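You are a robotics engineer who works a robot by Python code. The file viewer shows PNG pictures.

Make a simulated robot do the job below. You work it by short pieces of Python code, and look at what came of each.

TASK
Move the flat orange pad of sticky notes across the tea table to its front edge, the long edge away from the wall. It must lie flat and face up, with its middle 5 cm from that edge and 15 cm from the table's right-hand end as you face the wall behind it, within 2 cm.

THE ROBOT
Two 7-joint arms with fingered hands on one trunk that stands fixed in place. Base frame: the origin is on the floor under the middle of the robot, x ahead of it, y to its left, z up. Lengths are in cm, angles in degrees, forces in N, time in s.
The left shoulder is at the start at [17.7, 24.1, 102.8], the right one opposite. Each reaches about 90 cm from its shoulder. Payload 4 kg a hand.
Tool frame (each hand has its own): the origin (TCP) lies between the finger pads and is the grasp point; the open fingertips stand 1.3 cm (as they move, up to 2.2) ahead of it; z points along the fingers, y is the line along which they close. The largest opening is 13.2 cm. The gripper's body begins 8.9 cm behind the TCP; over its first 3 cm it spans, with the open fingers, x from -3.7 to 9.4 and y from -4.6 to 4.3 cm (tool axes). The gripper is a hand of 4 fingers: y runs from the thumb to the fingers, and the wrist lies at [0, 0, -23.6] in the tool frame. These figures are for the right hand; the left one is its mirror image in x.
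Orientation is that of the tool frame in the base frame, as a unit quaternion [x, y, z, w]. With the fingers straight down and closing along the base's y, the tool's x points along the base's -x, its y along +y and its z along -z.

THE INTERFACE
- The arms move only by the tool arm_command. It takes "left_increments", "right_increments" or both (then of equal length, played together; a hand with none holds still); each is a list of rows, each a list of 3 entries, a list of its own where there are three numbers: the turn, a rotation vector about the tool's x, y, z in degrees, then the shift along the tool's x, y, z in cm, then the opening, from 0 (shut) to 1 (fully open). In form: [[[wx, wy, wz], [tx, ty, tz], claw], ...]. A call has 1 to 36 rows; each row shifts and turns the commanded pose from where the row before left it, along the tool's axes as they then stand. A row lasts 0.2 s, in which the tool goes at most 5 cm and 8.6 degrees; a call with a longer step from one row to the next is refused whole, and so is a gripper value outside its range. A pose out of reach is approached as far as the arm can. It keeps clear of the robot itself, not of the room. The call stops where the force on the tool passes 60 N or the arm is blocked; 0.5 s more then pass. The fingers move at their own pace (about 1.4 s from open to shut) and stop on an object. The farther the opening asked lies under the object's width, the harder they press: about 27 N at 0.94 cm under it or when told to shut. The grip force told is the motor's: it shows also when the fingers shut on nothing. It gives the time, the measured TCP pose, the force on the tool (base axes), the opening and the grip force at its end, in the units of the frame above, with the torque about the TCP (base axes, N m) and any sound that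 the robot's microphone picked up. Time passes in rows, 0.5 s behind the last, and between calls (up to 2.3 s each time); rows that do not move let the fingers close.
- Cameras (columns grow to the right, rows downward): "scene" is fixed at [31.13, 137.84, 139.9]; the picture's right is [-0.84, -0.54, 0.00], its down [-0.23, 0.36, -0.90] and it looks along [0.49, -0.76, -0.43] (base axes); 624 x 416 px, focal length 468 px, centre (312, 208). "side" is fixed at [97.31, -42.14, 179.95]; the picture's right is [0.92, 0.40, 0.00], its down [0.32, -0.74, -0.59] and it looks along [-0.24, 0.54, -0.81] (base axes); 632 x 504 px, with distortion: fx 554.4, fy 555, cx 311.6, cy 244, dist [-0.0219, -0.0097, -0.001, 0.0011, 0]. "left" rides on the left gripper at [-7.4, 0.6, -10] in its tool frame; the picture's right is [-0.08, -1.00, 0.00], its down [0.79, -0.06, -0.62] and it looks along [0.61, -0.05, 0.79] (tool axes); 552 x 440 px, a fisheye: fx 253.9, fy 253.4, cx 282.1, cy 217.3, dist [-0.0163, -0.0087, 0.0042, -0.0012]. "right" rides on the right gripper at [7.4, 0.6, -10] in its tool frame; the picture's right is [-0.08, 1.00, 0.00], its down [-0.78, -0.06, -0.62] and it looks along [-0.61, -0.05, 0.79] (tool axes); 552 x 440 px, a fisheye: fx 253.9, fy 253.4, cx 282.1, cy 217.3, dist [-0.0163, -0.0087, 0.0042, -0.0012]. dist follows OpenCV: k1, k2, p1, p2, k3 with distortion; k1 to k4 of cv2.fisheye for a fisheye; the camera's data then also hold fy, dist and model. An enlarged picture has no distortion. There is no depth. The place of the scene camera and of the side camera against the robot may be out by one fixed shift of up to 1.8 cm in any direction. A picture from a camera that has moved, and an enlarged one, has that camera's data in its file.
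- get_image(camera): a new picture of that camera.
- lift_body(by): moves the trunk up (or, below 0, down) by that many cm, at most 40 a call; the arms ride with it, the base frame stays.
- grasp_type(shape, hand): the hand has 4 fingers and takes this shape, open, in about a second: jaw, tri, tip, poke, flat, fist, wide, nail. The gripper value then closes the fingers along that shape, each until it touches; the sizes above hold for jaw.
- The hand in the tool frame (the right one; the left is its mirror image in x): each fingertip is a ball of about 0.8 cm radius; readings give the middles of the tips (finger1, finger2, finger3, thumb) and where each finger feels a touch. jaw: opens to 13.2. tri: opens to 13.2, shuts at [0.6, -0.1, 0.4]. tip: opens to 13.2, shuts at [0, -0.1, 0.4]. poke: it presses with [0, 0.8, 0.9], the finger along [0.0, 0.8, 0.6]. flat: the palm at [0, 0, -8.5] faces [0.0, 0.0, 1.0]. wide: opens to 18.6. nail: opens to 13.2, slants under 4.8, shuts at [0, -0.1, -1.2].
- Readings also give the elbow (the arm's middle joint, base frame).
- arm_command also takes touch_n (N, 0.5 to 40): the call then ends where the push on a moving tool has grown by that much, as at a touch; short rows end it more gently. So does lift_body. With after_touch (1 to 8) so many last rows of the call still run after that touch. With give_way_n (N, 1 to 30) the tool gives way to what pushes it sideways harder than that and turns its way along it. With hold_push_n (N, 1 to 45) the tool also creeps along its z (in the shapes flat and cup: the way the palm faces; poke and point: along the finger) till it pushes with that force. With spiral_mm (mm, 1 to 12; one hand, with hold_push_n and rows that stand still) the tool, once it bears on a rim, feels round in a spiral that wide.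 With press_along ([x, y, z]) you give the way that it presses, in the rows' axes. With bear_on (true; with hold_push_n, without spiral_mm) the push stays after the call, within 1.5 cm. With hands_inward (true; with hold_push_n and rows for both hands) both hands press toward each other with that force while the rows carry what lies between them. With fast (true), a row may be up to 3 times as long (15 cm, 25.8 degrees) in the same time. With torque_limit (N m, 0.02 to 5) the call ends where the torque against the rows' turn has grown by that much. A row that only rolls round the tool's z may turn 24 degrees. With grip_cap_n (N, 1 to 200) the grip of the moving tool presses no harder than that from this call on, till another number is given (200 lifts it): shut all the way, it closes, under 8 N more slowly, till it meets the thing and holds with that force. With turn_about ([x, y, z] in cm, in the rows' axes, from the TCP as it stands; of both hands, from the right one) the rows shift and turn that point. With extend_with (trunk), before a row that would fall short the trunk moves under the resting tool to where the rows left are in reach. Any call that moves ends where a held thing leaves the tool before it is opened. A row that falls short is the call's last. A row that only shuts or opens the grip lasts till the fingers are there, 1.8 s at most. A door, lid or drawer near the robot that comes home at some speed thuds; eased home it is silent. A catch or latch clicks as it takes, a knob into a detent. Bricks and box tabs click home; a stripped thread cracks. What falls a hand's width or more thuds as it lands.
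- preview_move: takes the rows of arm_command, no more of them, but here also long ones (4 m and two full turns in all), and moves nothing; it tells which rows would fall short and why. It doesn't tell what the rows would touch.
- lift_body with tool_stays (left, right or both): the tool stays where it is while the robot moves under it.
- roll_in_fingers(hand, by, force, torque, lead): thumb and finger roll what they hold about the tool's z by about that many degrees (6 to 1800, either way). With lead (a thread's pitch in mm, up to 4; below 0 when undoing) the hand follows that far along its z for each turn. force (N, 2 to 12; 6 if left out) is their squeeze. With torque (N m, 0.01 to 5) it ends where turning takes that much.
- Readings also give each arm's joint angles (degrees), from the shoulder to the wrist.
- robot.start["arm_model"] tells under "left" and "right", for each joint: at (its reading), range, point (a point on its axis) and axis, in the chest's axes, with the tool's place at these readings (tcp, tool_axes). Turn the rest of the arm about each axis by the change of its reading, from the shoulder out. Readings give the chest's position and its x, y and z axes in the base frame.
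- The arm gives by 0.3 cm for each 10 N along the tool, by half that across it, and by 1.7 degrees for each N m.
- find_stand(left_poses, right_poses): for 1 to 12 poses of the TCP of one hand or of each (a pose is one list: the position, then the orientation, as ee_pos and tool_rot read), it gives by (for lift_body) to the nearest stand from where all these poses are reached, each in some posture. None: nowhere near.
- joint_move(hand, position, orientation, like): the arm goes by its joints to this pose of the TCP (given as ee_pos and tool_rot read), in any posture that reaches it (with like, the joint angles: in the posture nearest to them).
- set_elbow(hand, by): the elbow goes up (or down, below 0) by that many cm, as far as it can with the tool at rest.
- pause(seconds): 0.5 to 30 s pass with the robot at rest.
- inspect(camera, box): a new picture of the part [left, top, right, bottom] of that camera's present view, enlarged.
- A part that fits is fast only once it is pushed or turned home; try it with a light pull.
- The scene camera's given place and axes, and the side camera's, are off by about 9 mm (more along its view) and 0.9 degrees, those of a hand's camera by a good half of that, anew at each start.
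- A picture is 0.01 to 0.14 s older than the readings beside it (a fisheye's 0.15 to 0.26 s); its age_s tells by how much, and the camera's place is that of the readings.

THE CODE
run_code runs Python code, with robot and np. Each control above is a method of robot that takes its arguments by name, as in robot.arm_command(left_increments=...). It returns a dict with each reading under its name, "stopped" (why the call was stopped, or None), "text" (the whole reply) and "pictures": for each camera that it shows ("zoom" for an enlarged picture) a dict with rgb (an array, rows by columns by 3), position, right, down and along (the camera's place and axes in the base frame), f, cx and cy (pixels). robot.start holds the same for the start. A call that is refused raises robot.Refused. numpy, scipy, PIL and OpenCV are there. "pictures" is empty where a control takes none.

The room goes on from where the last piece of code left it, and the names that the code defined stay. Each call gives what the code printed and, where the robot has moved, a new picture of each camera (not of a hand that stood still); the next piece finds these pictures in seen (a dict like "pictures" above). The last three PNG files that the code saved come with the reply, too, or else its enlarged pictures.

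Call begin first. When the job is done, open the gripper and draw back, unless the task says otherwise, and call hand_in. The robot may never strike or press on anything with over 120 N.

Request:
begin()

```text
The code runs in /workdir/runs/start0.
time: 0.0
left_ee_pos: [54.39, 14.15, 102.66]
left_tool_rot: [0.0, 1.0, 0.0, 0.0]
left_wrist_force: [-0.1, -0.9, -0.1]
left_wrist_torque: [0.02, 0.03, -0.03]
left_finger_gap: 13.2
left_grip_force: 0.0
left_shape: jaw
left_fingertips: [[-2.28, 7.36, 0.49], [-0.02, 7.45, 0.48], [2.34, 7.4, 0.57], [-0.02, -7.66, 0.39]]
left_joint angles: [169.6, 34.7, 68.1, 105.9, -49.7, -89.0, 152.8]
left_elbow: [37.86, 41.19, 124.78]
right_ee_pos: [52.84, -27.84, 107.56]
right_tool_rot: [0.0, 1.0, 0.0, 0.0]
right_wrist_force: [-0.1, -0.8, -0.1]
right_wrist_torque: [-0.02, 0.01, -0.03]
right_finger_gap: 13.2
right_grip_force: 0.0
right_shape: jaw
right_fingertips: [[2.36, 7.38, 0.45], [0.05, 7.52, 0.48], [-2.29, 7.41, 0.5], [0.03, -7.52, 0.41]]
right_joint angles: [169.6, 53.5, 76.0, 104.4, 125.3, 108.1, 142.9]
right_elbow: [32.95, -49.95, 119.71]
trunk travel left (down, up): [-5.0, 30.1]
chest position: [16.01, 0.02, 103.84]
chest axes: [[0.8666, 0.0, -0.499], [0.0, 1.0, 0.0], [0.499, 0.0, 0.8666]]
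at 0 s; pictures: scene, right, left, side
```

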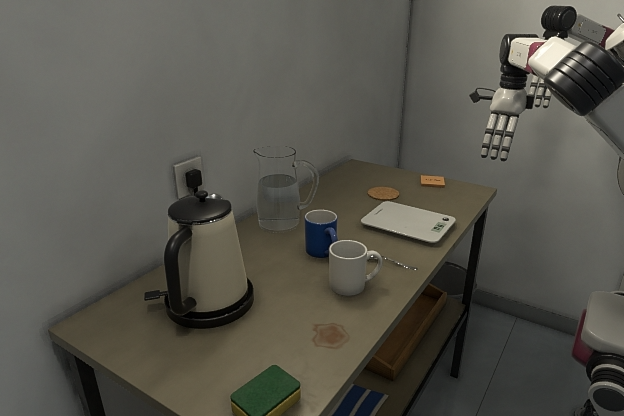

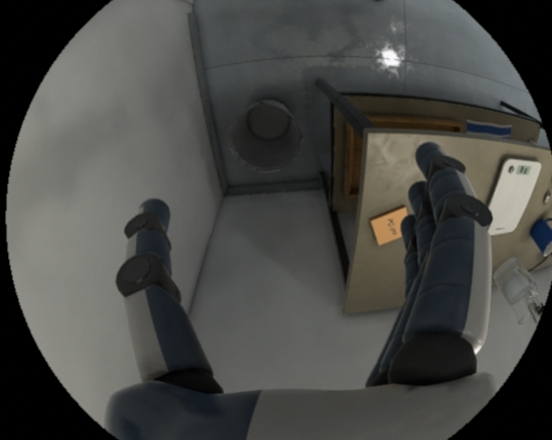

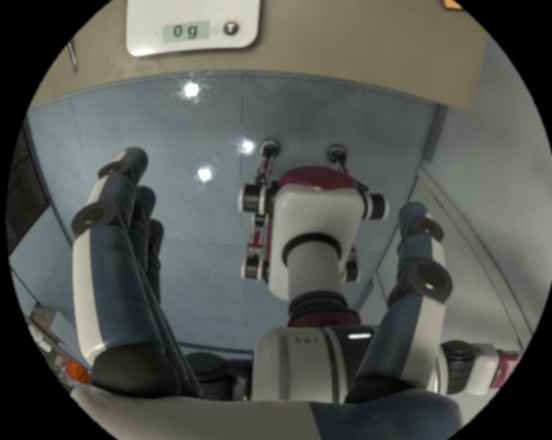

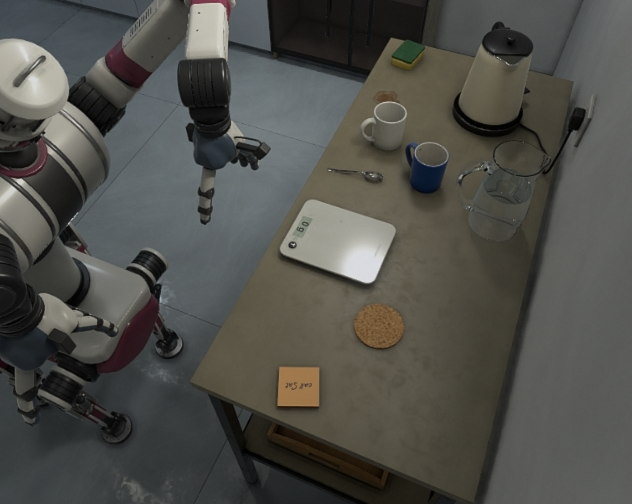

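```python
print(robot.start.keys())
for k,p in robot.start['pictures'].items():
    print(k,{a:b for a,b in p.items() if a!='rgb'})
print(robot.start['arm_model'])
z1=robot.inspect(camera='side',box=[180,300,400,470])
z2=robot.inspect(camera='scene',box=[380,140,510,230])
z3=robot.inspect(camera='right',box=[320,110,480,330])
for z in (z1,z2,z3):
    print(z['text']); print({a:b for a,b in z['pictures']['zoom'].items() if a!='rgb'})
```

```text
dict_keys(['stopped', 'text', 'time', 'left_ee_pos', 'left_tool_rot', 'left_wrist_force', 'left_wrist_torque', 'left_finger_gap', 'left_grip_force', 'left_shape', 'left_fingertips', 'left_joint angles', 'left_elbow', 'right_ee_pos', 'right_tool_rot', 'right_wrist_force', 'right_wrist_torque', 'right_finger_gap', 'right_grip_force', 'right_shape', 'right_fingertips', 'right_joint angles', 'right_elbow', 'trunk travel left (down, up)', 'chest position', 'chest axes', 'pictures', 'arm_model'])
scene {'position': array([ 31.13, 137.84, 139.9 ]), 'right': array([-0.8434, -0.5373,  0.    ]), 'down': array([-0.2307,  0.3621, -0.9031]), 'along': array([ 0.4852, -0.7617, -0.4294]), 'f': 468.4, 'cx': 312.0, 'cy': 208.0, 'age_s': 0.023}
right {'position': array([ 45.37, -27.39, 117.74]), 'right': array([0.0761, 0.9971, 0.001 ]), 'down': array([ 0.7841, -0.0604,  0.6177]), 'along': array([ 0.6159, -0.0463, -0.7864]), 'f': 253.9, 'cx': 282.1, 'cy': 217.3, 'fy': 253.4, 'dist': array([-0.0163, -0.0087,  0.0042, -0.0012]), 'model': 'fisheye', 'age_s': 0.215}
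left {'position': array([ 61.79,  14.78, 112.63]), 'right': array([ 7.820e-02, -9.969e-01,  1.000e-04]), 'down': array([-0.7853, -0.0616,  0.6161]), 'along': array([-0.6141, -0.0482, -0.7877]), 'f': 253.9, 'cx': 282.1, 'cy': 217.3, 'fy': 253.4, 'dist': array([-0.0163, -0.0087,  0.0042, -0.0012]), 'model': 'fisheye', 'age_s': 0.23}
side {'position': array([ 97.31, -42.14, 179.95]), 'right': array([0.9166, 0.3998, 0.    ]), 'down': array([ 0.3227, -0.7399, -0.5903]), 'along': array([-0.236 ,  0.5411, -0.8072]), 'f': 554.4, 'cx': 311.6, 'cy': 244.0, 'fy': 555.0, 'dist': array([-0.0219, -0.0097, -0.001 ,  0.0011,  0.    ]), 'model': 'radial', 'age_s': 0.033}
{'left': {'at': [169.6, 34.73, 68.08, 105.9, -49.72, -89.04, 152.8], 'range': [[-66.0, 170.0], [-23.0, 147.0], [-147.0, 147.0], [2.0, 144.0], [-164.0, 164.0], [-115.0, 115.0], [-172.0, 172.0]], 'point': [[2.0, 17.02, 0.0], [2.0, 24.12, 0.0], [3.53, 29.99, 8.32], [8.5, 41.35, 29.12], [13.42, 33.37, 34.03], [22.13, 14.21, 38.63], [24.87, 14.21, 33.86]], 'axis': [[0.0, -1.0, 0.0], [-0.9836, 0.0, 0.1806], [-0.1484, -0.5698, -0.8083], [0.8741, 0.3068, -0.3767], [-0.4042, 0.8893, -0.2137], [-0.7707, -0.457, -0.444], [-0.4992, 0.0001, 0.8665]], 'slides': [False, False, False, False, False, False, False], 'tcp': [33.93, 14.21, 18.15], 'tool_axes': [[-0.8665, 0.0001, -0.4992], [0.0001, 1.0, -0.0001], [0.4992, -0.0001, -0.8665]]}, 'right': {'at': [169.6, 53.45, 75.97, 104.35, 125.26, 108.1, 142.94], 'range': [[-66.0, 170.0], [-23.0, 147.0], [-147.0, 147.0], [2.0, 144.0], [-164.0, 164.0], [-115.0, 115.0], [-172.0, 172.0]], 'point': [[2.0, -17.02, 0.0], [2.0, -24.12, 0.0], [3.11, -32.39, 6.03], [6.84, -49.93, 22.3], [10.9, -44.17, 30.2], [18.24, -27.83, 42.16], [20.98, -27.82, 37.39]], 'axis': [[0.0, -1.0, 0.0], [0.9836, 0.0, -0.1806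], [0.1075, -0.8034, 0.5857], [-0.9191, 0.1443, 0.3667], [0.3407, 0.7589, 0.5551], [-0.6923, 0.6019, -0.398], [0.4988, 0.0006, -0.8667]], 'slides': [False, False, False, False, False, False, False], 'tcp': [30.03, -27.81, 21.67], 'tool_axes': [[-0.8667, -0.001, -0.4988], [-0.0012, 1.0, 0.0001], [0.4988, 0.0006, -0.8667]]}}
2.86 times; it has an f, cx and cy of its own
{'position': array([ 97.31, -42.14, 179.95]), 'right': array([0.9166, 0.3998, 0.    ]), 'down': array([ 0.3227, -0.7399, -0.5903]), 'along': array([-0.236 ,  0.5411, -0.8072]), 'f': 1583.1, 'cx': 378.6, 'cy': -152.4, 'age_s': 0.033}
4.62 times; it has an f, cx and cy of its own
{'position': array([ 31.13, 137.84, 139.9 ]), 'right': array([-0.8434, -0.5373,  0.    ]), 'down': array([-0.2307,  0.3621, -0.9031]), 'along': array([ 0.4852, -0.7617, -0.4294]), 'f': 2165.0, 'cx': -302.8, 'cy': 314.3, 'age_s': 0.023}
1.74 times; it has an f, cx and cy of its own
{'position': array([ 45.37, -27.39, 117.74]), 'right': array([0.0761, 0.9971, 0.001 ]), 'down': array([ 0.7841, -0.0604,  0.6177]), 'along': array([ 0.6159, -0.0463, -0.7864]), 'f': 442.5, 'cx': -6.6, 'cy': 267.6, 'age_s': 0.215}
at 0 s; pictures: 002_zoom.png, 003_zoom.png, 004_zoom.png
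```

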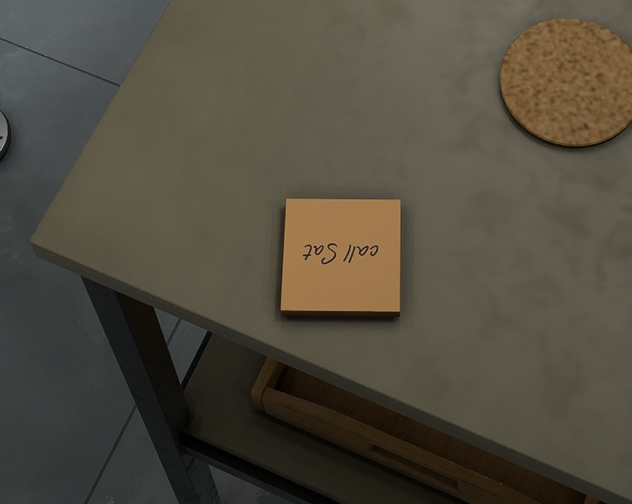

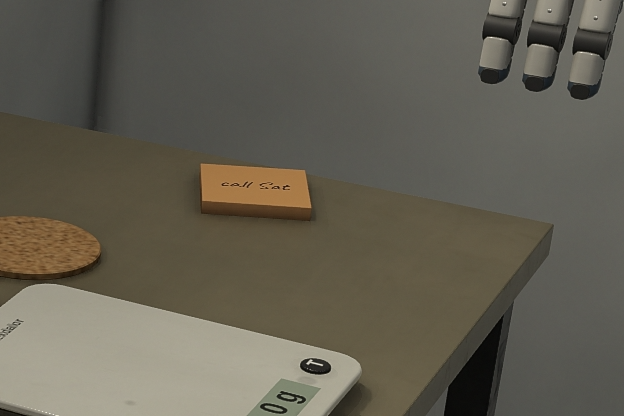

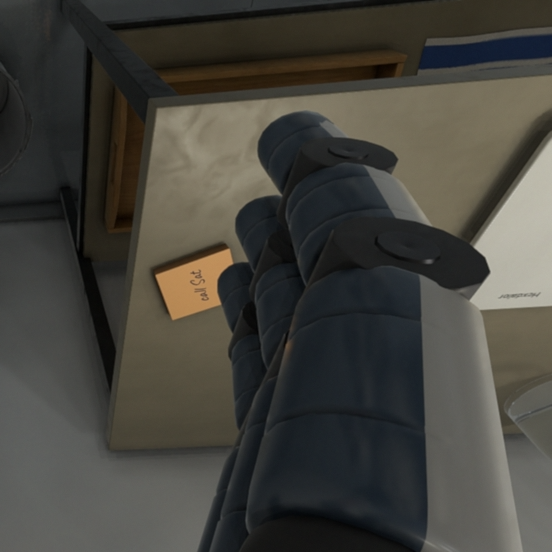

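```python
import cv2
from PIL import Image
from scipy.spatial.transform import Rotation as R
np.set_printoptions(precision=2,suppress=True)
def ray(p,u,v):
    f=p['f'];fy=p.get('fy',f)
    m=p.get('model')
    K=np.array([[f,0,p['cx']],[0,fy,p['cy']],[0,0,1.]])
    pt=np.array([[[u,v]]],float)
    if m=='fisheye': x,y=cv2.fisheye.undistortPoints(pt,K,np.array(p['dist']))[0,0]
    elif m=='radial': x,y=cv2.undistortPoints(pt,K,np.array(p['dist']))[0,0]
    else: x,y=(u-p['cx'])/f,(v-p['cy'])/fy
    d=x*p['right']+y*p['down']+p['along']
    return np.array(p['position']),d/np.linalg.norm(d)
def tri(*rs):
    A=np.zeros((3,3));b=np.zeros(3)
    for o,d in rs:
        M=np.eye(3)-np.outer(d,d);A+=M;b+=M@o
    x=np.linalg.solve(A,b)
    return x,np.array([np.linalg.norm(np.cross(x-o,d)) for o,d in rs])
def onz(p,u,v,z):
    o,d=ray(p,u,v);return o+d*(z-o[2])/d[2]
S=z1['pictures']['zoom'];C=z2['pictures']['zoom'];H=z3['pictures']['zoom']
print('corner',tri(ray(S,31,241),ray(C,553,225),ray(H,156,107)), tri(ray(S,31,241),ray(C,553,225)),tri(ray(S,31,241),ray(H,156,107)))
print('TL',tri(ray(S,286.5,199),ray(C,311,207),ray(H,229,249)))
print('TR',tri(ray(S,400.5,199.5),ray(C,201.5,201)))
print('BR',tri(ray(S,400,312),ray(C,201,164),ray(H,172,320)))
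print('BL',tri(ray(S,281,310.5),ray(C,305,170),ray(H,155,275)))
P=robot.start['pictures']
for z in (72,74,75,76,78):
    print(z,[onz(P['side'],*q,z) for q in [(191,381),(391,38),(574,81),(474,503)]],[onz(P['scene'],*q,z) for q in [(497,190),(351,159),(49,329)]])
```

```text
corner (array([ 58.16, -14.24,  79.32]), array([1.53, 2.2 , 0.86])) (array([ 57.66, -13.96,  79.02]), array([1.82, 1.82])) (array([ 59.36, -13.77,  78.43]), array([0.3, 0.3]))
TL (array([72.84, -5.34, 80.86]), array([1.57, 2.09, 0.69]))
TR (array([79.54, -2.22, 80.53]), array([1.8, 1.8]))
BR (array([82.66, -9.47, 80.89]), array([1.73, 2.2 , 0.66]))
BL (array([ 75.69, -12.35,  80.82]), array([1.67, 2.2 , 0.73]))
72 [array([ 56.98, -11.52,  72.  ]), array([ 56.05, 118.37,  72.  ]), array([115.21, 119.85,  72.  ]), array([115.84, -11.23,  72.  ])] [array([ 58.82, -32.1 ,  72.  ]), array([120.15, -33.33,  72.  ]), array([123.26, 100.29,  72.  ])]
74 [array([ 57.73, -12.09,  74.  ]), array([ 56.82, 115.39,  74.  ]), array([114.88, 116.85,  74.  ]), array([115.5, -11.8,  74. ])] [array([ 58.  , -27.09,  74.  ]), array([117.53, -28.29,  74.  ]), array([120.54, 101.4 ,  74.  ])]
75 [array([ 58.1 , -12.38,  75.  ]), array([ 57.2 , 113.91,  75.  ]), array([114.71, 115.35,  75.  ]), array([115.32, -12.09,  75.  ])] [array([ 57.6 , -24.59,  75.  ]), array([116.22, -25.77,  75.  ]), array([119.19, 101.95,  75.  ])]
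76 [array([ 58.47, -12.66,  76.  ]), array([ 57.58, 112.42,  76.  ]), array([114.55, 113.85,  76.  ]), array([115.15, -12.37,  76.  ])] [array([ 57.19, -22.09,  76.  ]), array([114.91, -23.25,  76.  ]), array([117.83, 102.5 ,  76.  ])]
78 [array([ 59.22, -13.23,  78.  ]), array([ 58.34, 109.45,  78.  ]), array([114.21, 110.85,  78.  ]), array([114.81, -12.95,  78.  ])] [array([ 56.37, -17.08,  78.  ]), array([112.29, -18.2 ,  78.  ]), array([115.12, 103.61,  78.  ])]
at 0 s; pictures: none, as the robot has not moved
```

```python
last=robot.start
def pose(h,r=None):
    r=r or last
    return np.array(r[h+'_ee_pos'],float),R.from_quat(r[h+'_tool_rot'])
cmd={h:pose(h) for h in ('left','right')}
def rows_to(h,pos,rot=None,claw=1.0,step=2.5,astep=6,hold=0,start=None):
    p0,r0=start or pose(h)
    pos=np.array(pos,float); rot=r0 if rot is None else rot
    dv=(r0.inv()*rot).as_rotvec()
    n=int(max(1,np.ceil(np.linalg.norm(pos-p0)/step),np.ceil(np.degrees(np.linalg.norm(dv))/astep)))
    rows=[];rc=r0
    for i in range(n):
        t=rc.inv().apply((pos-p0)/n)
        rows.append([list(map(float,np.degrees(dv/n))),list(map(float,t)),float(claw)])
        rc=rc*R.from_rotvec(dv/n)
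    rows+=[[[0,0,0],[0,0,0],float(claw)]]*hold
    return rows
def show(r,h):
    print('t',r['time'],'stopped',r['stopped'],{k[len(h)+1:]:v for k,v in r.items() if k.startswith(h+'_')})
def move(h,pos,rot=None,claw=1.0,step=2.5,astep=6,hold=0,verbose=False,**kw):
    global last
    rows=rows_to(h,pos,rot,claw,step,astep,hold)
    last=robot.arm_command(**{h+'_increments':rows},**kw)
    if verbose: print(last['text'])
    else: show(last,h)
    return last
def down(yaw): return R.from_euler('z',yaw,degrees=True)*R.from_quat([0,1,0,0])
print(robot.preview_move(left_increments=rows_to('left',[48,34,104]))['text'])
print(robot.preview_move(right_increments=rows_to('right',[62,-8,102]))['text'])
for yaw in (-66,24,114,-156):
    q=list(down(yaw).as_quat())
    print(yaw,robot.find_stand(right_poses=[[78.5,-7,79]+q,[78.5,-7,90]+q,[64,1.5,79]+q])['text'])
```

```text
every row is in reach
left fingertips at the last pose, as now bent (base frame): [[50.3, 41.5, 103.5], [48.0, 41.5, 103.5], [45.7, 41.5, 103.5], [48.0, 26.5, 103.6]]
every row is in reach
right fingertips at the last pose, as now bent (base frame): [[59.7, -0.6, 101.5], [62.0, -0.6, 101.5], [64.3, -0.6, 101.5], [62.0, -15.5, 101.6]]
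-66 by: None
24 by: None
114 by: None
-156 by: None
at 0 s; pictures: scene, side
```

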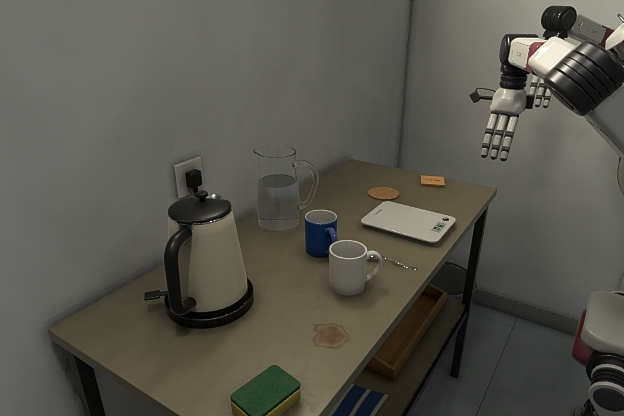

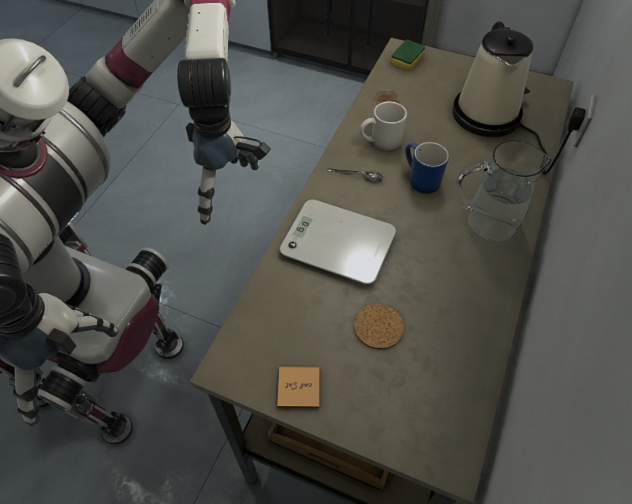

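```python
for h in ('right','left'):
  for x in (64,72,75,78.5):
    out=[]
    for yaw in (-66,24,114,-156):
        q=list(map(float,down(yaw).as_quat()))
        out.append(robot.find_stand(**{h+'_poses':[[x,-7,79]+q]})['text'])
    print(h,x,out)
move('left',[48,34,104])
move('right',[62,-10,102])
```

```text
right 64 ['by: 0.0', 'by: 0.0', 'by: 0.0', 'by: 0.0']
right 72 ['by: 0.0', 'by: 0.0', 'by: 0.0', 'by: 0.0']
right 75 ['by: 0.0', 'by: 0.0', 'by: 0.0', 'by: 0.0']
right 78.5 ['by: None', 'by: None', 'by: None', 'by: None']
left 64 ['by: 0.0', 'by: 0.0', 'by: 0.0', 'by: 0.0']
left 72 ['by: 0.0', 'by: 0.0', 'by: 0.0', 'by: 0.0']
left 75 ['by: None', 'by: None', 'by: None', 'by: None']
left 78.5 ['by: None', 'by: None', 'by: None', 'by: None']
t 3.1 stopped None {'ee_pos': [48.07, 34.23, 104.02], 'tool_rot': [0.0, 1.0, 0.0, 0.0], 'wrist_force': [0.7, -0.2, 0.2], 'wrist_torque': [0.01, 0.0, 0.01], 'finger_gap': 13.2, 'grip_force': 0.0, 'shape': 'jaw', 'fingertips': [[-2.28, 7.36, 0.49], [-0.02, 7.45, 0.48], [2.34, 7.4, 0.57], [-0.02, -7.66, 0.39]], 'joint angles': [163.2, 68.9, 86.0, 115.2, -58.7, -115.0, 142.9], 'elbow': [28.93, 54.95, 113.04]}
t 5.4 stopped None {'ee_pos': [62.07, -10.16, 102.12], 'tool_rot': [0.001, 1.0, 0.0, -0.001], 'wrist_force': [0.8, 0.3, 0.8], 'wrist_torque': [0.02, -0.07, -0.03], 'finger_gap': 13.2, 'grip_force': 0.0, 'shape': 'jaw', 'fingertips': [[2.36, 7.38, 0.45], [0.05, 7.52, 0.48], [-2.29, 7.41, 0.5], [0.03, -7.52, 0.41]], 'joint angles': [156.0, 25.3, 77.9, 87.7, 122.0, 95.6, 150.4], 'elbow': [44.22, -36.15, 121.03]}
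at 5 s; pictures: scene, right, left, side
```

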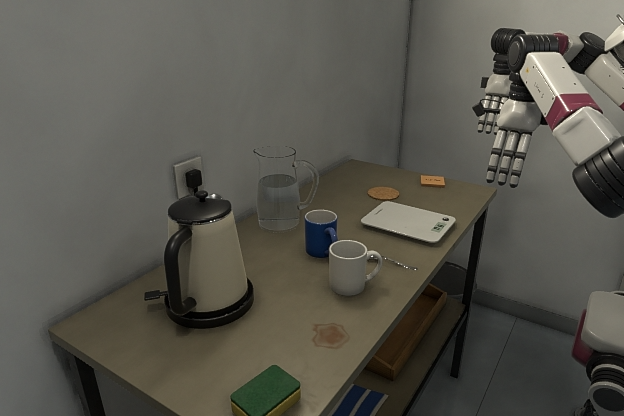

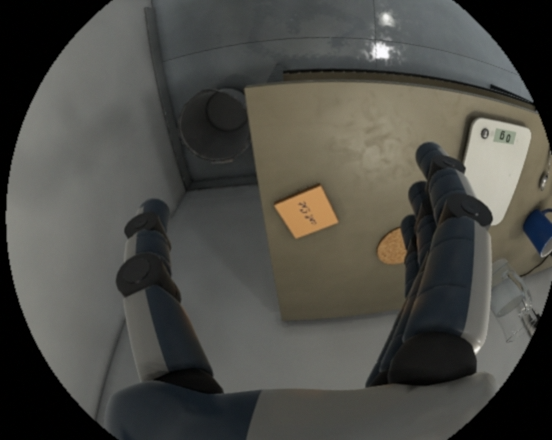

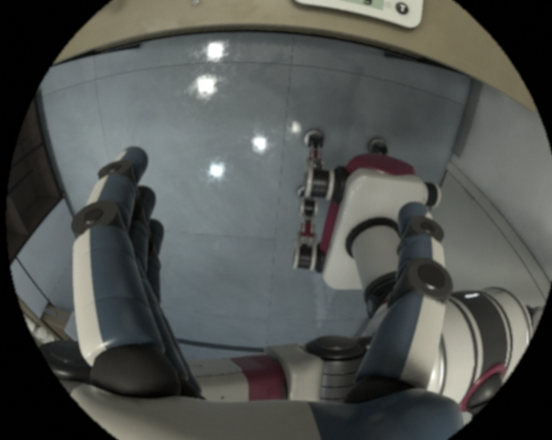

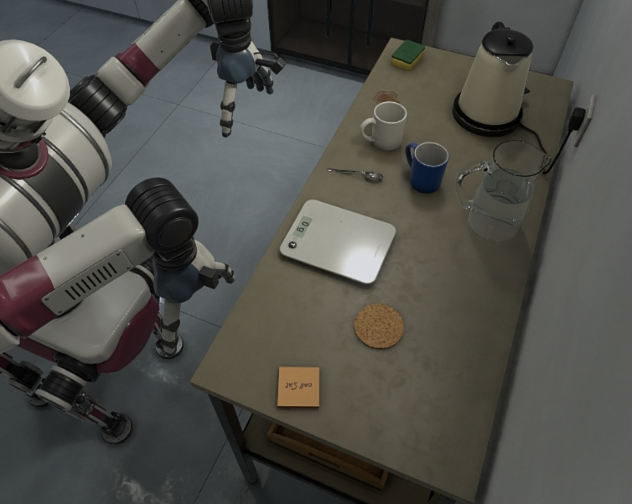

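```python
views={}
def zoom(name,cam,box):
    z=robot.inspect(camera=cam,box=box)['pictures']['zoom']
    views[name]=z
    print(name,{a:b for a,b in z.items() if a!='rgb'},z['rgb'].shape)
    return z
zoom('A_pad','right',[260,165,360,255])
zoom('A_all','right',[220,60,440,330])
zoom('A_cor','right',[215,55,315,135])
```

```text
A_pad {'position': array([ 54.59,  -9.54, 112.33]), 'right': array([0.08, 1.  , 0.  ]), 'down': array([ 0.78, -0.06,  0.62]), 'along': array([ 0.62, -0.05, -0.79]), 'f': 1341.2, 'cx': 119.0, 'cy': 317.4, 'age_s': 0.202} (552, 552, 3)
A_all {'position': array([ 54.59,  -9.54, 112.33]), 'right': array([0.08, 1.  , 0.  ]), 'down': array([ 0.78, -0.06,  0.62]), 'along': array([ 0.62, -0.05, -0.79]), 'f': 381.2, 'cx': 163.6, 'cy': 335.0, 'age_s': 0.202} (552, 552, 3)
A_cor {'position': array([ 54.59,  -9.54, 112.33]), 'right': array([0.08, 1.  , 0.  ]), 'down': array([ 0.78, -0.06,  0.62]), 'along': array([ 0.62, -0.05, -0.79]), 'f': 1163.0, 'cx': 373.3, 'cy': 925.0, 'age_s': 0.202} (552, 552, 3)
at 5 s; pictures: 047_zoom.png, 048_zoom.png, 049_zoom.png
```

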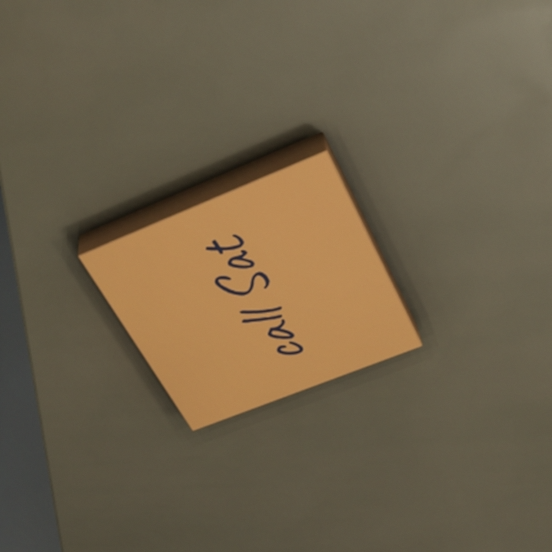

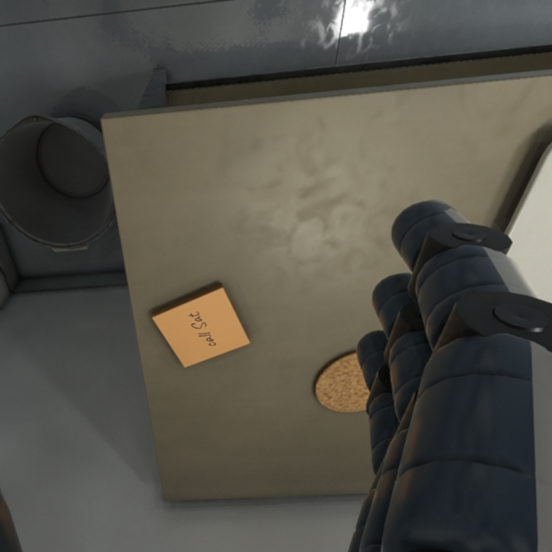

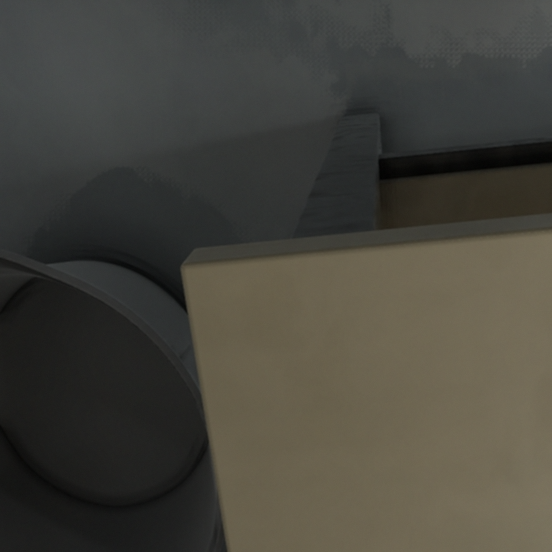

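```python
obs=[]  # (view, point, u, v)
obs+=[('A_pad','BL',79,255),('A_pad','TL',328,150),('A_pad','TR',422.5,346),('A_pad','BR',193,431),('A_cor','C',181,266),('A_all','CB',163,499)]
views['S0']=S;views['C0']=C;views['H0']=H
for n,(u,v) in dict(BL=(79,255),TL=(328,150),TR=(422.5,346),BR=(193,431)).items(): print(n,onz(views['A_pad'],u,v,79.2))
print(onz(views['A_cor'],181,266,78))
def lean(yaw,a): return down(yaw)*R.from_euler('y',-a,degrees=True)
print(lean(24,10).as_matrix())
print(robot.preview_move(right_increments=rows_to('right',[70,-9,92],down(24)))['text'])
for a in (0,3,5,8,12):
    print(a,robot.preview_move(right_increments=rows_to('right',[78.5,-7,79],lean(24,a)))['text'])
```

```text
BL [ 78.01 -12.53  79.2 ]
TL [74.89 -5.08 79.2 ]
TR [82.4  -1.93 79.2 ]
BR [85.53 -9.39 79.2 ]
[ 59.37 -14.89  78.  ]
[[-0.9  -0.41  0.16]
 [-0.4   0.91  0.07]
 [-0.17  0.   -0.98]]
every row is in reach
right fingertips at the last pose, as now bent (base frame): [[64.8, -3.0, 91.4], [66.9, -2.0, 91.4], [69.0, -1.1, 91.4], [73.0, -15.6, 91.5]]
0 every row is in reach
right fingertips at the last pose, as now bent (base frame): [[73.3, -0.9, 78.4], [75.4, 0.0, 78.4], [77.5, 1.0, 78.4], [81.5, -13.6, 78.5]]
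3 every row is in reach
right fingertips at the last pose, as now bent (base frame): [[73.3, -0.9, 78.3], [75.4, 0.0, 78.5], [77.5, 1.0, 78.6], [81.5, -13.6, 78.6]]
5 every row is in reach
right fingertips at the last pose, as now bent (base frame): [[73.4, -0.9, 78.3], [75.4, 0.0, 78.5], [77.5, 1.0, 78.7], [81.5, -13.6, 78.6]]
8 every row is in reach
right fingertips at the last pose, as now bent (base frame): [[73.4, -0.9, 78.1], [75.4, 0.0, 78.5], [77.5, 1.0, 78.8], [81.5, -13.6, 78.6]]
12 every row is in reach
right fingertips at the last pose, as now bent (base frame): [[73.5, -0.9, 78.0], [75.5, 0.0, 78.4], [77.6, 1.0, 78.9], [81.6, -13.6, 78.5]]
at 5 s; pictures: scene, side
```

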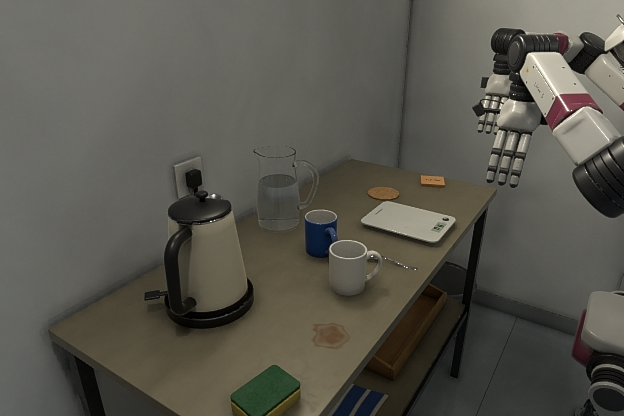

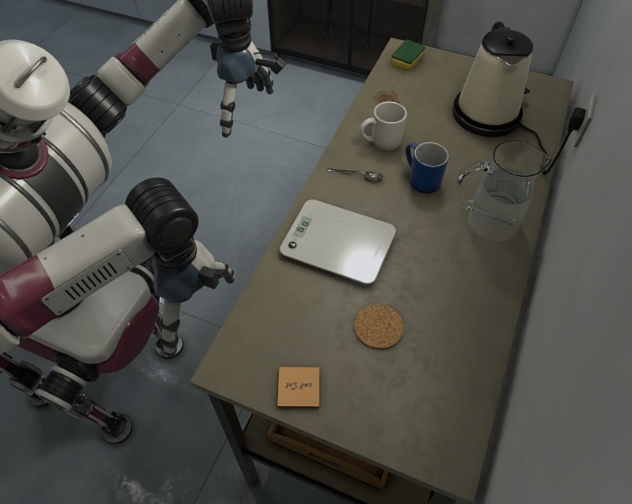

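```python
move('right',[73,-9,93],down(23))
```

```text
t 7.2 stopped None {'ee_pos': [72.92, -9.01, 93.03], 'tool_rot': [-0.2, 0.98, 0.001, 0.0], 'wrist_force': [-0.7, -0.3, -0.2], 'wrist_torque': [0.02, -0.04, 0.03], 'finger_gap': 13.2, 'grip_force': 0.2, 'shape': 'jaw', 'fingertips': [[2.36, 7.38, 0.45], [0.05, 7.52, 0.48], [-2.29, 7.41, 0.5], [0.03, -7.52, 0.41]], 'joint angles': [142.2, 15.5, 75.4, 65.4, 112.7, 91.4, 114.4], 'elbow': [49.62, -30.43, 114.84]}
at 7 s; pictures: scene, right, side
```

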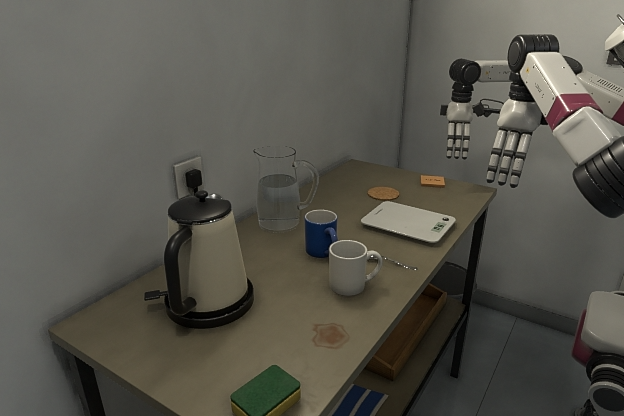

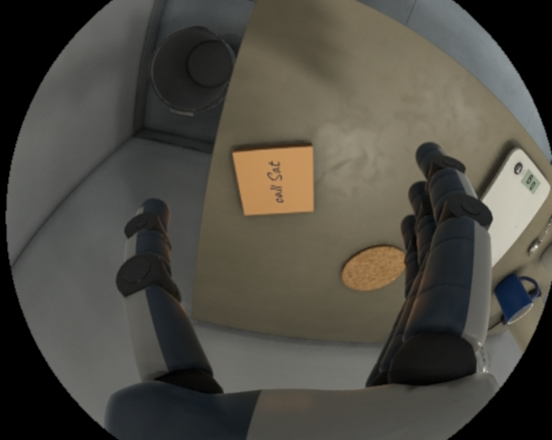

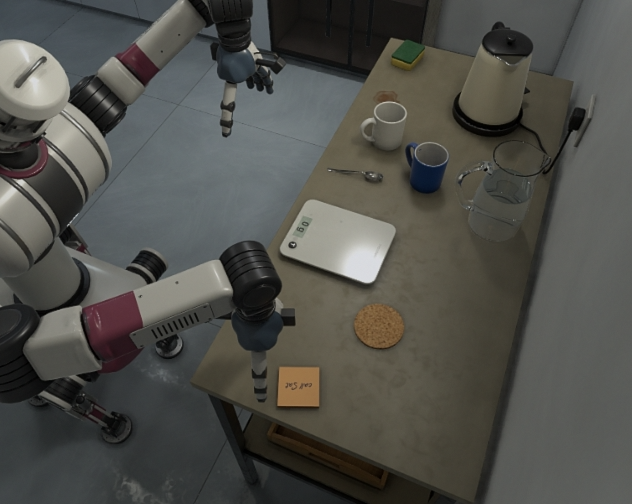

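```python
poses={}
poses['B']=pose('right')
zoom('B_pad','right',[215,125,335,235])
zoom('B_all','right',[170,20,450,360])
move('right',[60,-2,90],down(-15))
poses['D']=pose('right')
zoom('D_all','right',[130,40,430,340])
```

```text
B_pad {'position': array([ 65.86, -11.38, 103.15]), 'right': array([-0.32,  0.95,  0.  ]), 'down': array([0.75, 0.25, 0.62]), 'along': array([ 0.58,  0.2 , -0.79]), 'f': 1088.3, 'cx': 309.9, 'cy': 450.3, 'age_s': 0.205} (552, 552, 3)
B_all {'position': array([ 65.86, -11.38, 103.15]), 'right': array([-0.32,  0.95,  0.  ]), 'down': array([0.75, 0.25, 0.62]), 'along': array([ 0.58,  0.2 , -0.79]), 'f': 261.7, 'cx': 212.4, 'cy': 345.3, 'age_s': 0.205} (552, 552, 3)
t 9.3 stopped None {'ee_pos': [59.98, -1.99, 89.93], 'tool_rot': [0.13, 0.992, -0.002, 0.002], 'wrist_force': [0.4, -1.2, -0.8], 'wrist_torque': [-0.01, 0.0, -0.01], 'finger_gap': 13.2, 'grip_force': 0.0, 'shape': 'jaw', 'fingertips': [[2.36, 7.38, 0.45], [0.05, 7.52, 0.48], [-2.29, 7.41, 0.5], [0.03, -7.52, 0.41]], 'joint angles': [156.9, 12.6, 61.0, 95.5, 125.9, 71.0, 172.2], 'elbow': [45.6, -28.95, 122.09]}
D_all {'position': array([ 52.97,   0.52, 100.03]), 'right': array([ 0.33,  0.94, -0.  ]), 'down': array([ 0.74, -0.26,  0.62]), 'along': array([ 0.59, -0.21, -0.78]), 'f': 316.8, 'cx': 281.4, 'cy': 341.8, 'age_s': 0.192} (552, 552, 3)
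at 9 s; pictures: scene, right, side, 059_zoom.png, 060_zoom.png, 062_zoom.png
```

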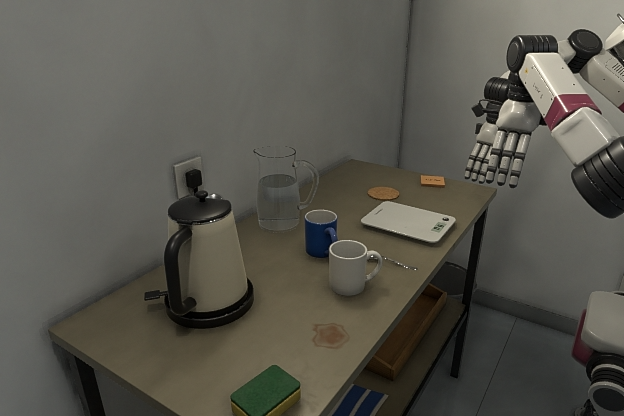

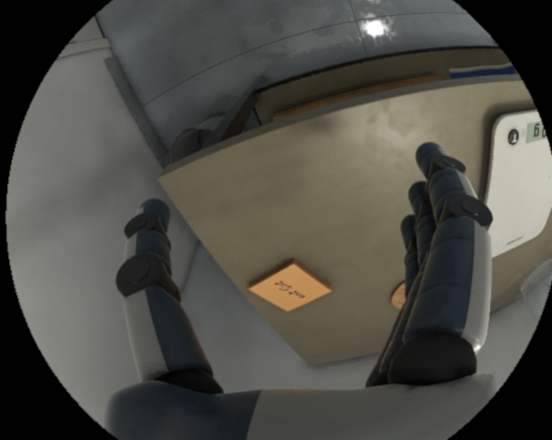

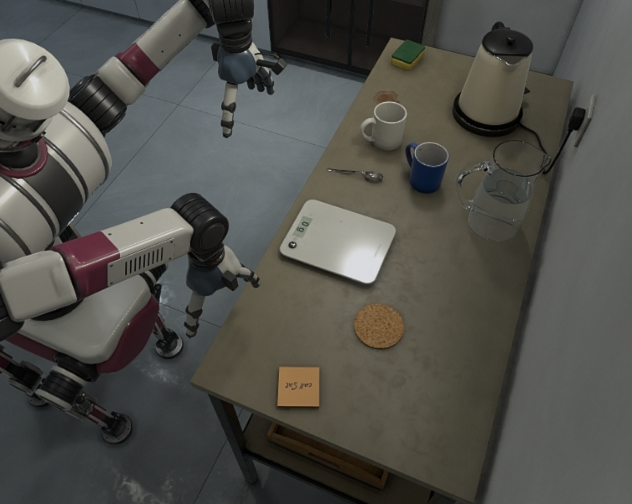

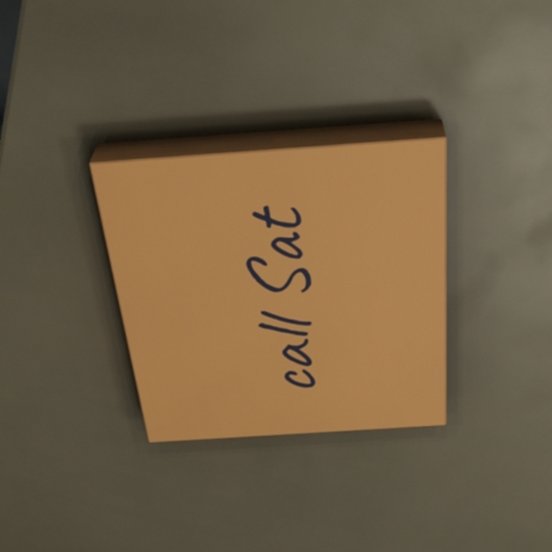

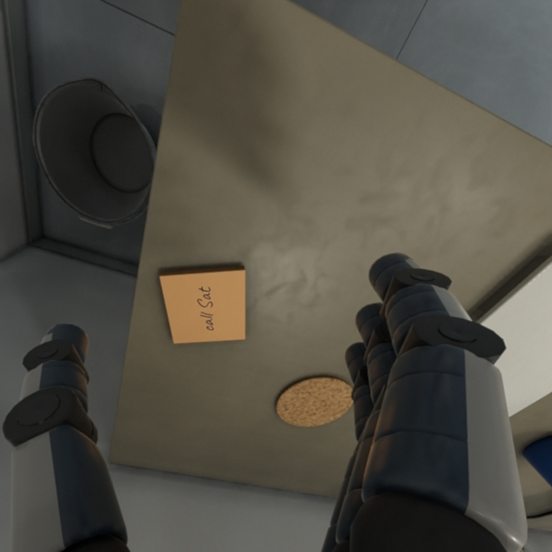

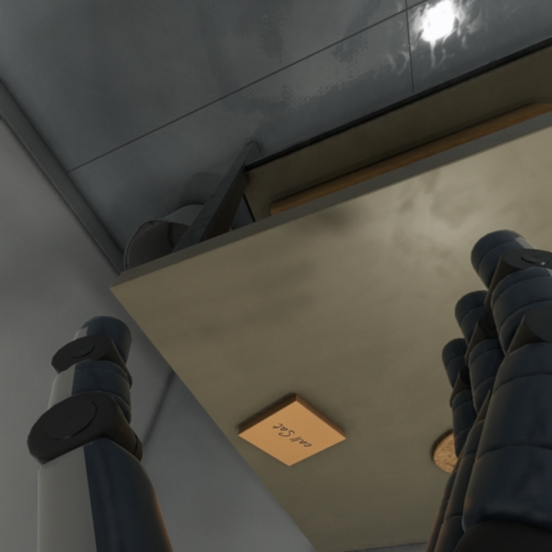

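```python
zoom('D_pad','right',[240,245,340,325])
zoom('D_cor','right',[135,135,215,215])
```

```text
D_pad {'position': array([ 52.97,   0.52, 100.03]), 'right': array([ 0.33,  0.94, -0.  ]), 'down': array([ 0.74, -0.26,  0.62]), 'along': array([ 0.59, -0.21, -0.78]), 'f': 1290.2, 'cx': 231.1, 'cy': -94.1, 'age_s': 0.192} (552, 552, 3)
D_cor {'position': array([ 52.97,   0.52, 100.03]), 'right': array([ 0.33,  0.94, -0.  ]), 'down': array([ 0.74, -0.26,  0.62]), 'along': array([ 0.59, -0.21, -0.78]), 'f': 1314.4, 'cx': 908.3, 'cy': 536.6, 'age_s': 0.192} (552, 552, 3)
at 9 s; pictures: 064_zoom.png, 065_zoom.png
```

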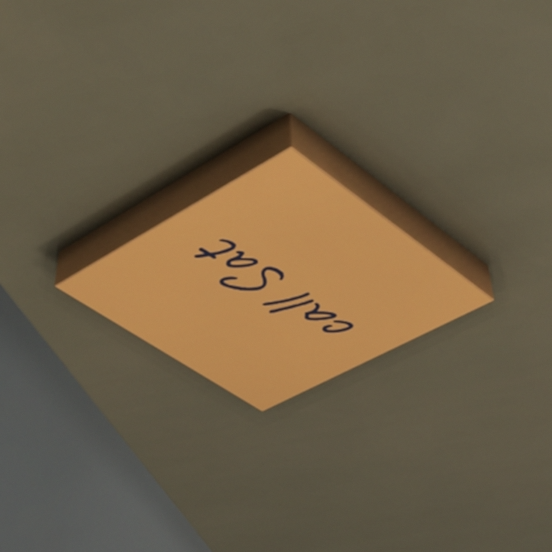

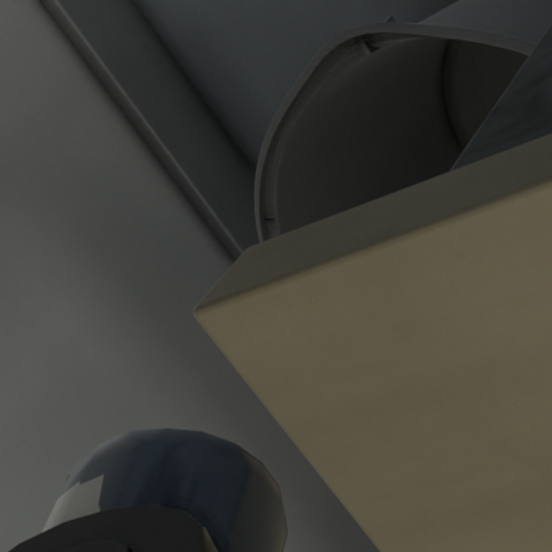

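```python
from scipy.optimize import least_squares
views['side0']=P['side'];views['scene0']=P['scene']
obs=[('A_pad','BL',79,255),('A_pad','TL',328,150),('A_pad','TR',422.5,346),('A_pad','BR',193,431),('A_pad','TLb',324,131),('A_cor','C',181,266),('A_all','CB',163,499),
('B_pad','BL',90,163),('B_pad','TL',446.5,137),('B_pad','TR',446,424.5),('B_pad','BR',149,442),('B_pad','TLb',442,119),('B_all','CB',110,462),
('D_pad','BL',55,287),('D_pad','TL',293,146),('D_pad','TR',494.5,299),('D_pad','BR',262,411),('D_pad','TLb',290,112),('D_cor','C',194,313),
('H0','C',156,107),('H0','BL',155,275),('H0','TL',229,249),('H0','BR',172,320),('H0','CB',109,449),
('S0','C',31,241),('S0','TL',286.5,199),('S0','TR',400.5,199.5),('S0','BR',400,312),('S0','BL',281,310.5),('S0','BRb',399.5,317),
('C0','C',553,225),('C0','TL',311,207),('C0','TR',201.5,201),('C0','BR',201,164),('C0','BL',305,170),('C0','TLb',310.5,220),('C0','TRb',201.5,213),
('side0','CL',391,38),('side0','CLB',574,81),('scene0','CB',351,159),('scene0','CLB',49,329),
('A_all','front',551,76),('D_all','front',551,121),('B_all','front',551,146),('B_all','front',292,1),('B_all','end',182,1)]
def camid(n): return 1 if n in('S0','side0') else 2 if n in('C0','scene0') else 0
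def cray(n,u,v,x):
    p=views[n];o,d=ray(p,u,v);i=camid(n)
    M=np.array([p['right'],p['down'],p['along']]).T
    e=x[11+6*i:17+6*i]
    return o+M@e[:3],M@R.from_rotvec(np.radians(e[3:])).apply(M.T@d)
def model(x):
    cx,cy,z,ta,W,L,px,py,pa,s,th=x[:11]
    ex=np.array([np.cos(np.radians(ta)),np.sin(np.radians(ta)),0]);ey=np.array([-ex[1],ex[0],0])
    c=np.array([cx,cy,z]);m=dict(C=c,CB=c+W*ex,CL=c+L*ey,CLB=c+W*ex+L*ey,ex=ex,ey=ey)
    a=np.array([np.cos(np.radians(pa)),np.sin(np.radians(pa)),0]);b=np.array([-a[1],a[0],0])
    for n,(i,j) in dict(BL=(-1,-1),TL=(-1,1),TR=(1,1),BR=(1,-1)).items():
        m[n+'b']=np.array([px,py,z])+s/2*(i*a+j*b);m[n]=m[n+'b']+[0,0,th]
    return m
def res(x):
    m=model(x);r=[]
    for n,k,u,v in obs:
        o,d=cray(n,u,v,x)
        sg=max(0.002,1.2/views[n]['f'])
        if k in('front','end'):
            nn=np.cross(m['C']-o,m['ey' if k=='front' else 'ex']);nn/=np.linalg.norm(nn);r.append(nn@d/sg)
        else:
            w=m[k]-o;r+=list(np.cross(w/np.linalg.norm(w),d)/sg)
    r+=list(x[11:14]/.35)+list(x[14:17]/.4)+list(x[17:20]/1.2)+list(x[20:23]/.7)+list(x[23:26]/1.2)+list(x[26:29]/.7)
    return np.array(r)
x0=np.r_[59,-14,79,0,55,120,78,-7,23,7.6,1.1,np.zeros(18)]
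sol=least_squares(res,x0);X=sol.x
print(X,sol.cost);print(np.sqrt(np.diag(np.linalg.inv(sol.jac.T@sol.jac)))[:11]);print(np.abs(sol.fun).max())
m=model(X);target=m['C']+5*m['ex']+15*m['ey'];print('target',target)
```

```text
[ 59.06 -15.39  80.05   0.05  54.36 120.25  78.77  -8.4   22.32   7.6
   1.03  -0.55   0.18   0.11   0.14  -0.57   0.37  -0.26   0.64  -0.93
  -0.13  -0.37   0.42  -0.46   0.2    1.19   0.45  -0.63  -0.47] 21.20143198464468
[0.14 0.15 0.36 0.2  0.32 0.73 0.09 0.12 0.26 0.04 0.06]
1.9263810483118062
target [64.05 -0.38 80.05]
at 9 s; pictures: none, as the robot has not moved
```

```python
print(robot.preview_move(right_increments=rows_to('right',[78.77,-8.4,81],down(22.3)))['text'])
move('right',[77,-8.6,88],down(22.3))
for c in (0.8,0.7,0.58,0.5,0.75):
    last=robot.arm_command(right_increments=[[[0,0,0],[0,0,0],c]]*2)
    print(c,last['right_finger_gap'],last['right_fingertips'])
print(last['text'])
```

```text
every row is in reach
right fingertips at the last pose, as now bent (base frame): [[73.8, -2.2, 80.4], [75.9, -1.3, 80.4], [78.0, -0.5, 80.4], [81.6, -15.1, 80.5]]
t 11.3 stopped None {'ee_pos': [76.97, -8.33, 87.88], 'tool_rot': [-0.193, 0.981, 0.004, 0.002], 'wrist_force': [0.0, 0.5, 0.0], 'wrist_torque': [0.03, 0.02, 0.03], 'finger_gap': 13.2, 'grip_force': 0.2, 'shape': 'jaw', 'fingertips': [[2.36, 7.38, 0.45], [0.05, 7.52, 0.48], [-2.29, 7.41, 0.5], [0.03, -7.52, 0.41]], 'joint angles': [139.1, 7.8, 63.7, 52.0, 119.9, 84.3, 106.0], 'elbow': [50.35, -25.87, 112.93]}
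0.8 10.23 [[2.27, 6.04, 0.55], [-0.03, 6.0, 0.44], [-2.28, 6.01, 0.51], [0.05, -6.14, 0.29]]
0.7 9.04 [[2.31, 5.3, 0.43], [0.02, 5.42, 0.48], [-2.37, 5.41, 0.49], [0.06, -5.38, 0.38]]
0.58 7.55 [[2.24, 4.57, 0.41], [0.07, 4.61, 0.5], [-2.28, 4.56, 0.58], [-0.06, -4.62, 0.34]]
0.5 6.52 [[2.3, 4.11, 0.51], [-0.01, 4.11, 0.48], [-2.38, 4.07, 0.49], [0.03, -4.14, 0.48]]
0.75 9.62 [[2.26, 5.67, 0.53], [-0.02, 5.77, 0.52], [-2.2, 5.74, 0.48], [0.01, -5.84, 0.41]]
time: 17.9
left_ee_pos: [48.11, 34.23, 103.99]
left_tool_rot: [0.0, 1.0, 0.0, 0.0]
left_wrist_force: [-0.1, 0.7, 0.7]
left_mean force: [0.02, 0.09, -0.18]
left_wrist_torque: [-0.03, 0.02, 0.01]
left_finger_gap: 13.2
left_grip_force: 0.1
left_shape: jaw
left_fingertips: [[-2.28, 7.36, 0.49], [-0.02, 7.45, 0.48], [2.34, 7.4, 0.57], [-0.02, -7.66, 0.39]]
left_joint angles: [160.9, 68.9, 87.6, 115.3, -59.3, -115.2, 143.0]
left_elbow: [29.16, 54.86, 112.72]
right_ee_pos: [77.03, -8.44, 87.74]
right_tool_rot: [-0.192, 0.981, 0.001, 0.001]
right_wrist_force: [0.3, 0.5, 0.4]
right_mean force: [0.0, -0.02, 0.0]
right_wrist_torque: [-0.03, -0.04, -0.02]
right_finger_gap: 9.62
right_grip_force: 0.1
right_shape: jaw
right_fingertips: [[2.26, 5.67, 0.53], [-0.02, 5.77, 0.52], [-2.2, 5.74, 0.48], [0.01, -5.84, 0.41]]
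right_joint angles: [139.2, 7.8, 63.5, 52.3, 119.7, 84.2, 106.2]
right_elbow: [50.35, -25.87, 112.93]
right joints allow a turn about the tool's z of: [70.0, -280.0]
trunk travel left (down, up): [-5.0, 30.1]
chest position: [15.96, 0.05, 103.87]
chest axes: [[0.8682, 0.0, -0.4963], [0.0, 1.0, 0.0], [0.4963, 0.0, 0.8682]]
at 18 s; pictures: scene, right, side
```

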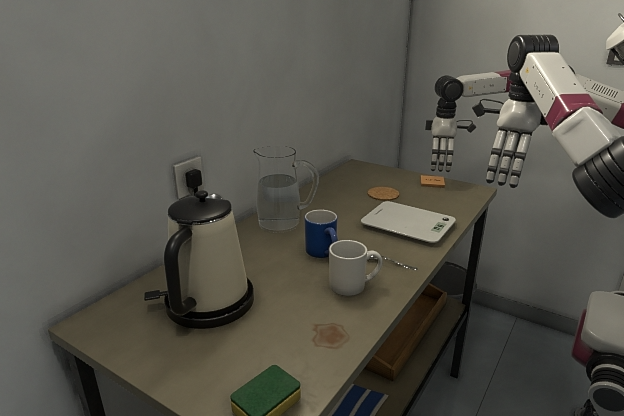

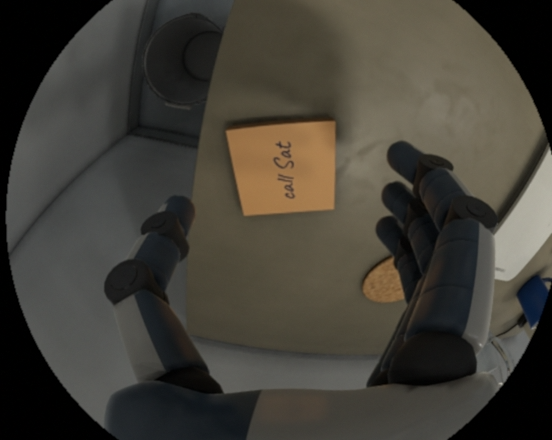

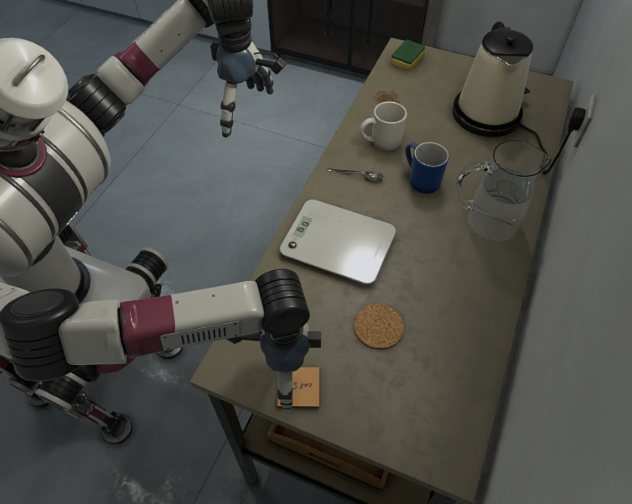

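```python
zoom('E_pad','right',[210,100,350,235])
move('right',[78.77,-8.4,84],down(22.3),claw=0.75,step=1.0,hold=3)
zoom('F_pad','right',[160,70,430,290])
zoom('F_side','side',[240,340,360,440])
```

```text
E_pad {'position': array([ 69.94, -10.76,  97.86]), 'right': array([-0.31,  0.95,  0.  ]), 'down': array([0.75, 0.24, 0.62]), 'along': array([ 0.59,  0.19, -0.79]), 'f': 896.1, 'cx': 284.8, 'cy': 475.8, 'age_s': 0.191} (552, 552, 3)
t 19.6 stopped None {'ee_pos': [78.74, -8.31, 84.1], 'tool_rot': [-0.192, 0.981, 0.001, 0.001], 'wrist_force': [0.1, -0.2, 0.2], 'mean force': [0.05, -0.03, -0.09], 'wrist_torque': [-0.01, 0.01, 0.02], 'finger_gap': 9.62, 'grip_force': 0.0, 'shape': 'jaw', 'fingertips': [[2.26, 5.67, 0.53], [-0.02, 5.77, 0.52], [-2.2, 5.74, 0.48], [0.01, -5.84, 0.41]], 'joint angles': [134.4, 5.0, 62.8, 45.8, 118.7, 82.6, 103.1], 'elbow': [51.37, -24.62, 110.45]}
F_pad {'position': array([ 71.51, -10.67,  94.14]), 'right': array([-0.31,  0.95,  0.  ]), 'down': array([0.75, 0.24, 0.62]), 'along': array([ 0.59,  0.19, -0.79]), 'f': 396.5, 'cx': 241.7, 'cy': 363.2, 'age_s': 0.195} (552, 552, 3)
F_side {'position': array([ 97.31, -42.14, 179.95]), 'right': array([0.92, 0.4 , 0.  ]), 'down': array([ 0.32, -0.74, -0.59]), 'along': array([-0.24,  0.54, -0.81]), 'f': 2776.3, 'cx': 374.8, 'cy': -480.9, 'age_s': 0.046} (504, 632, 3)
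at 20 s; pictures: scene, right, side, 074_zoom.png, 076_zoom.png, 077_zoom.png
```

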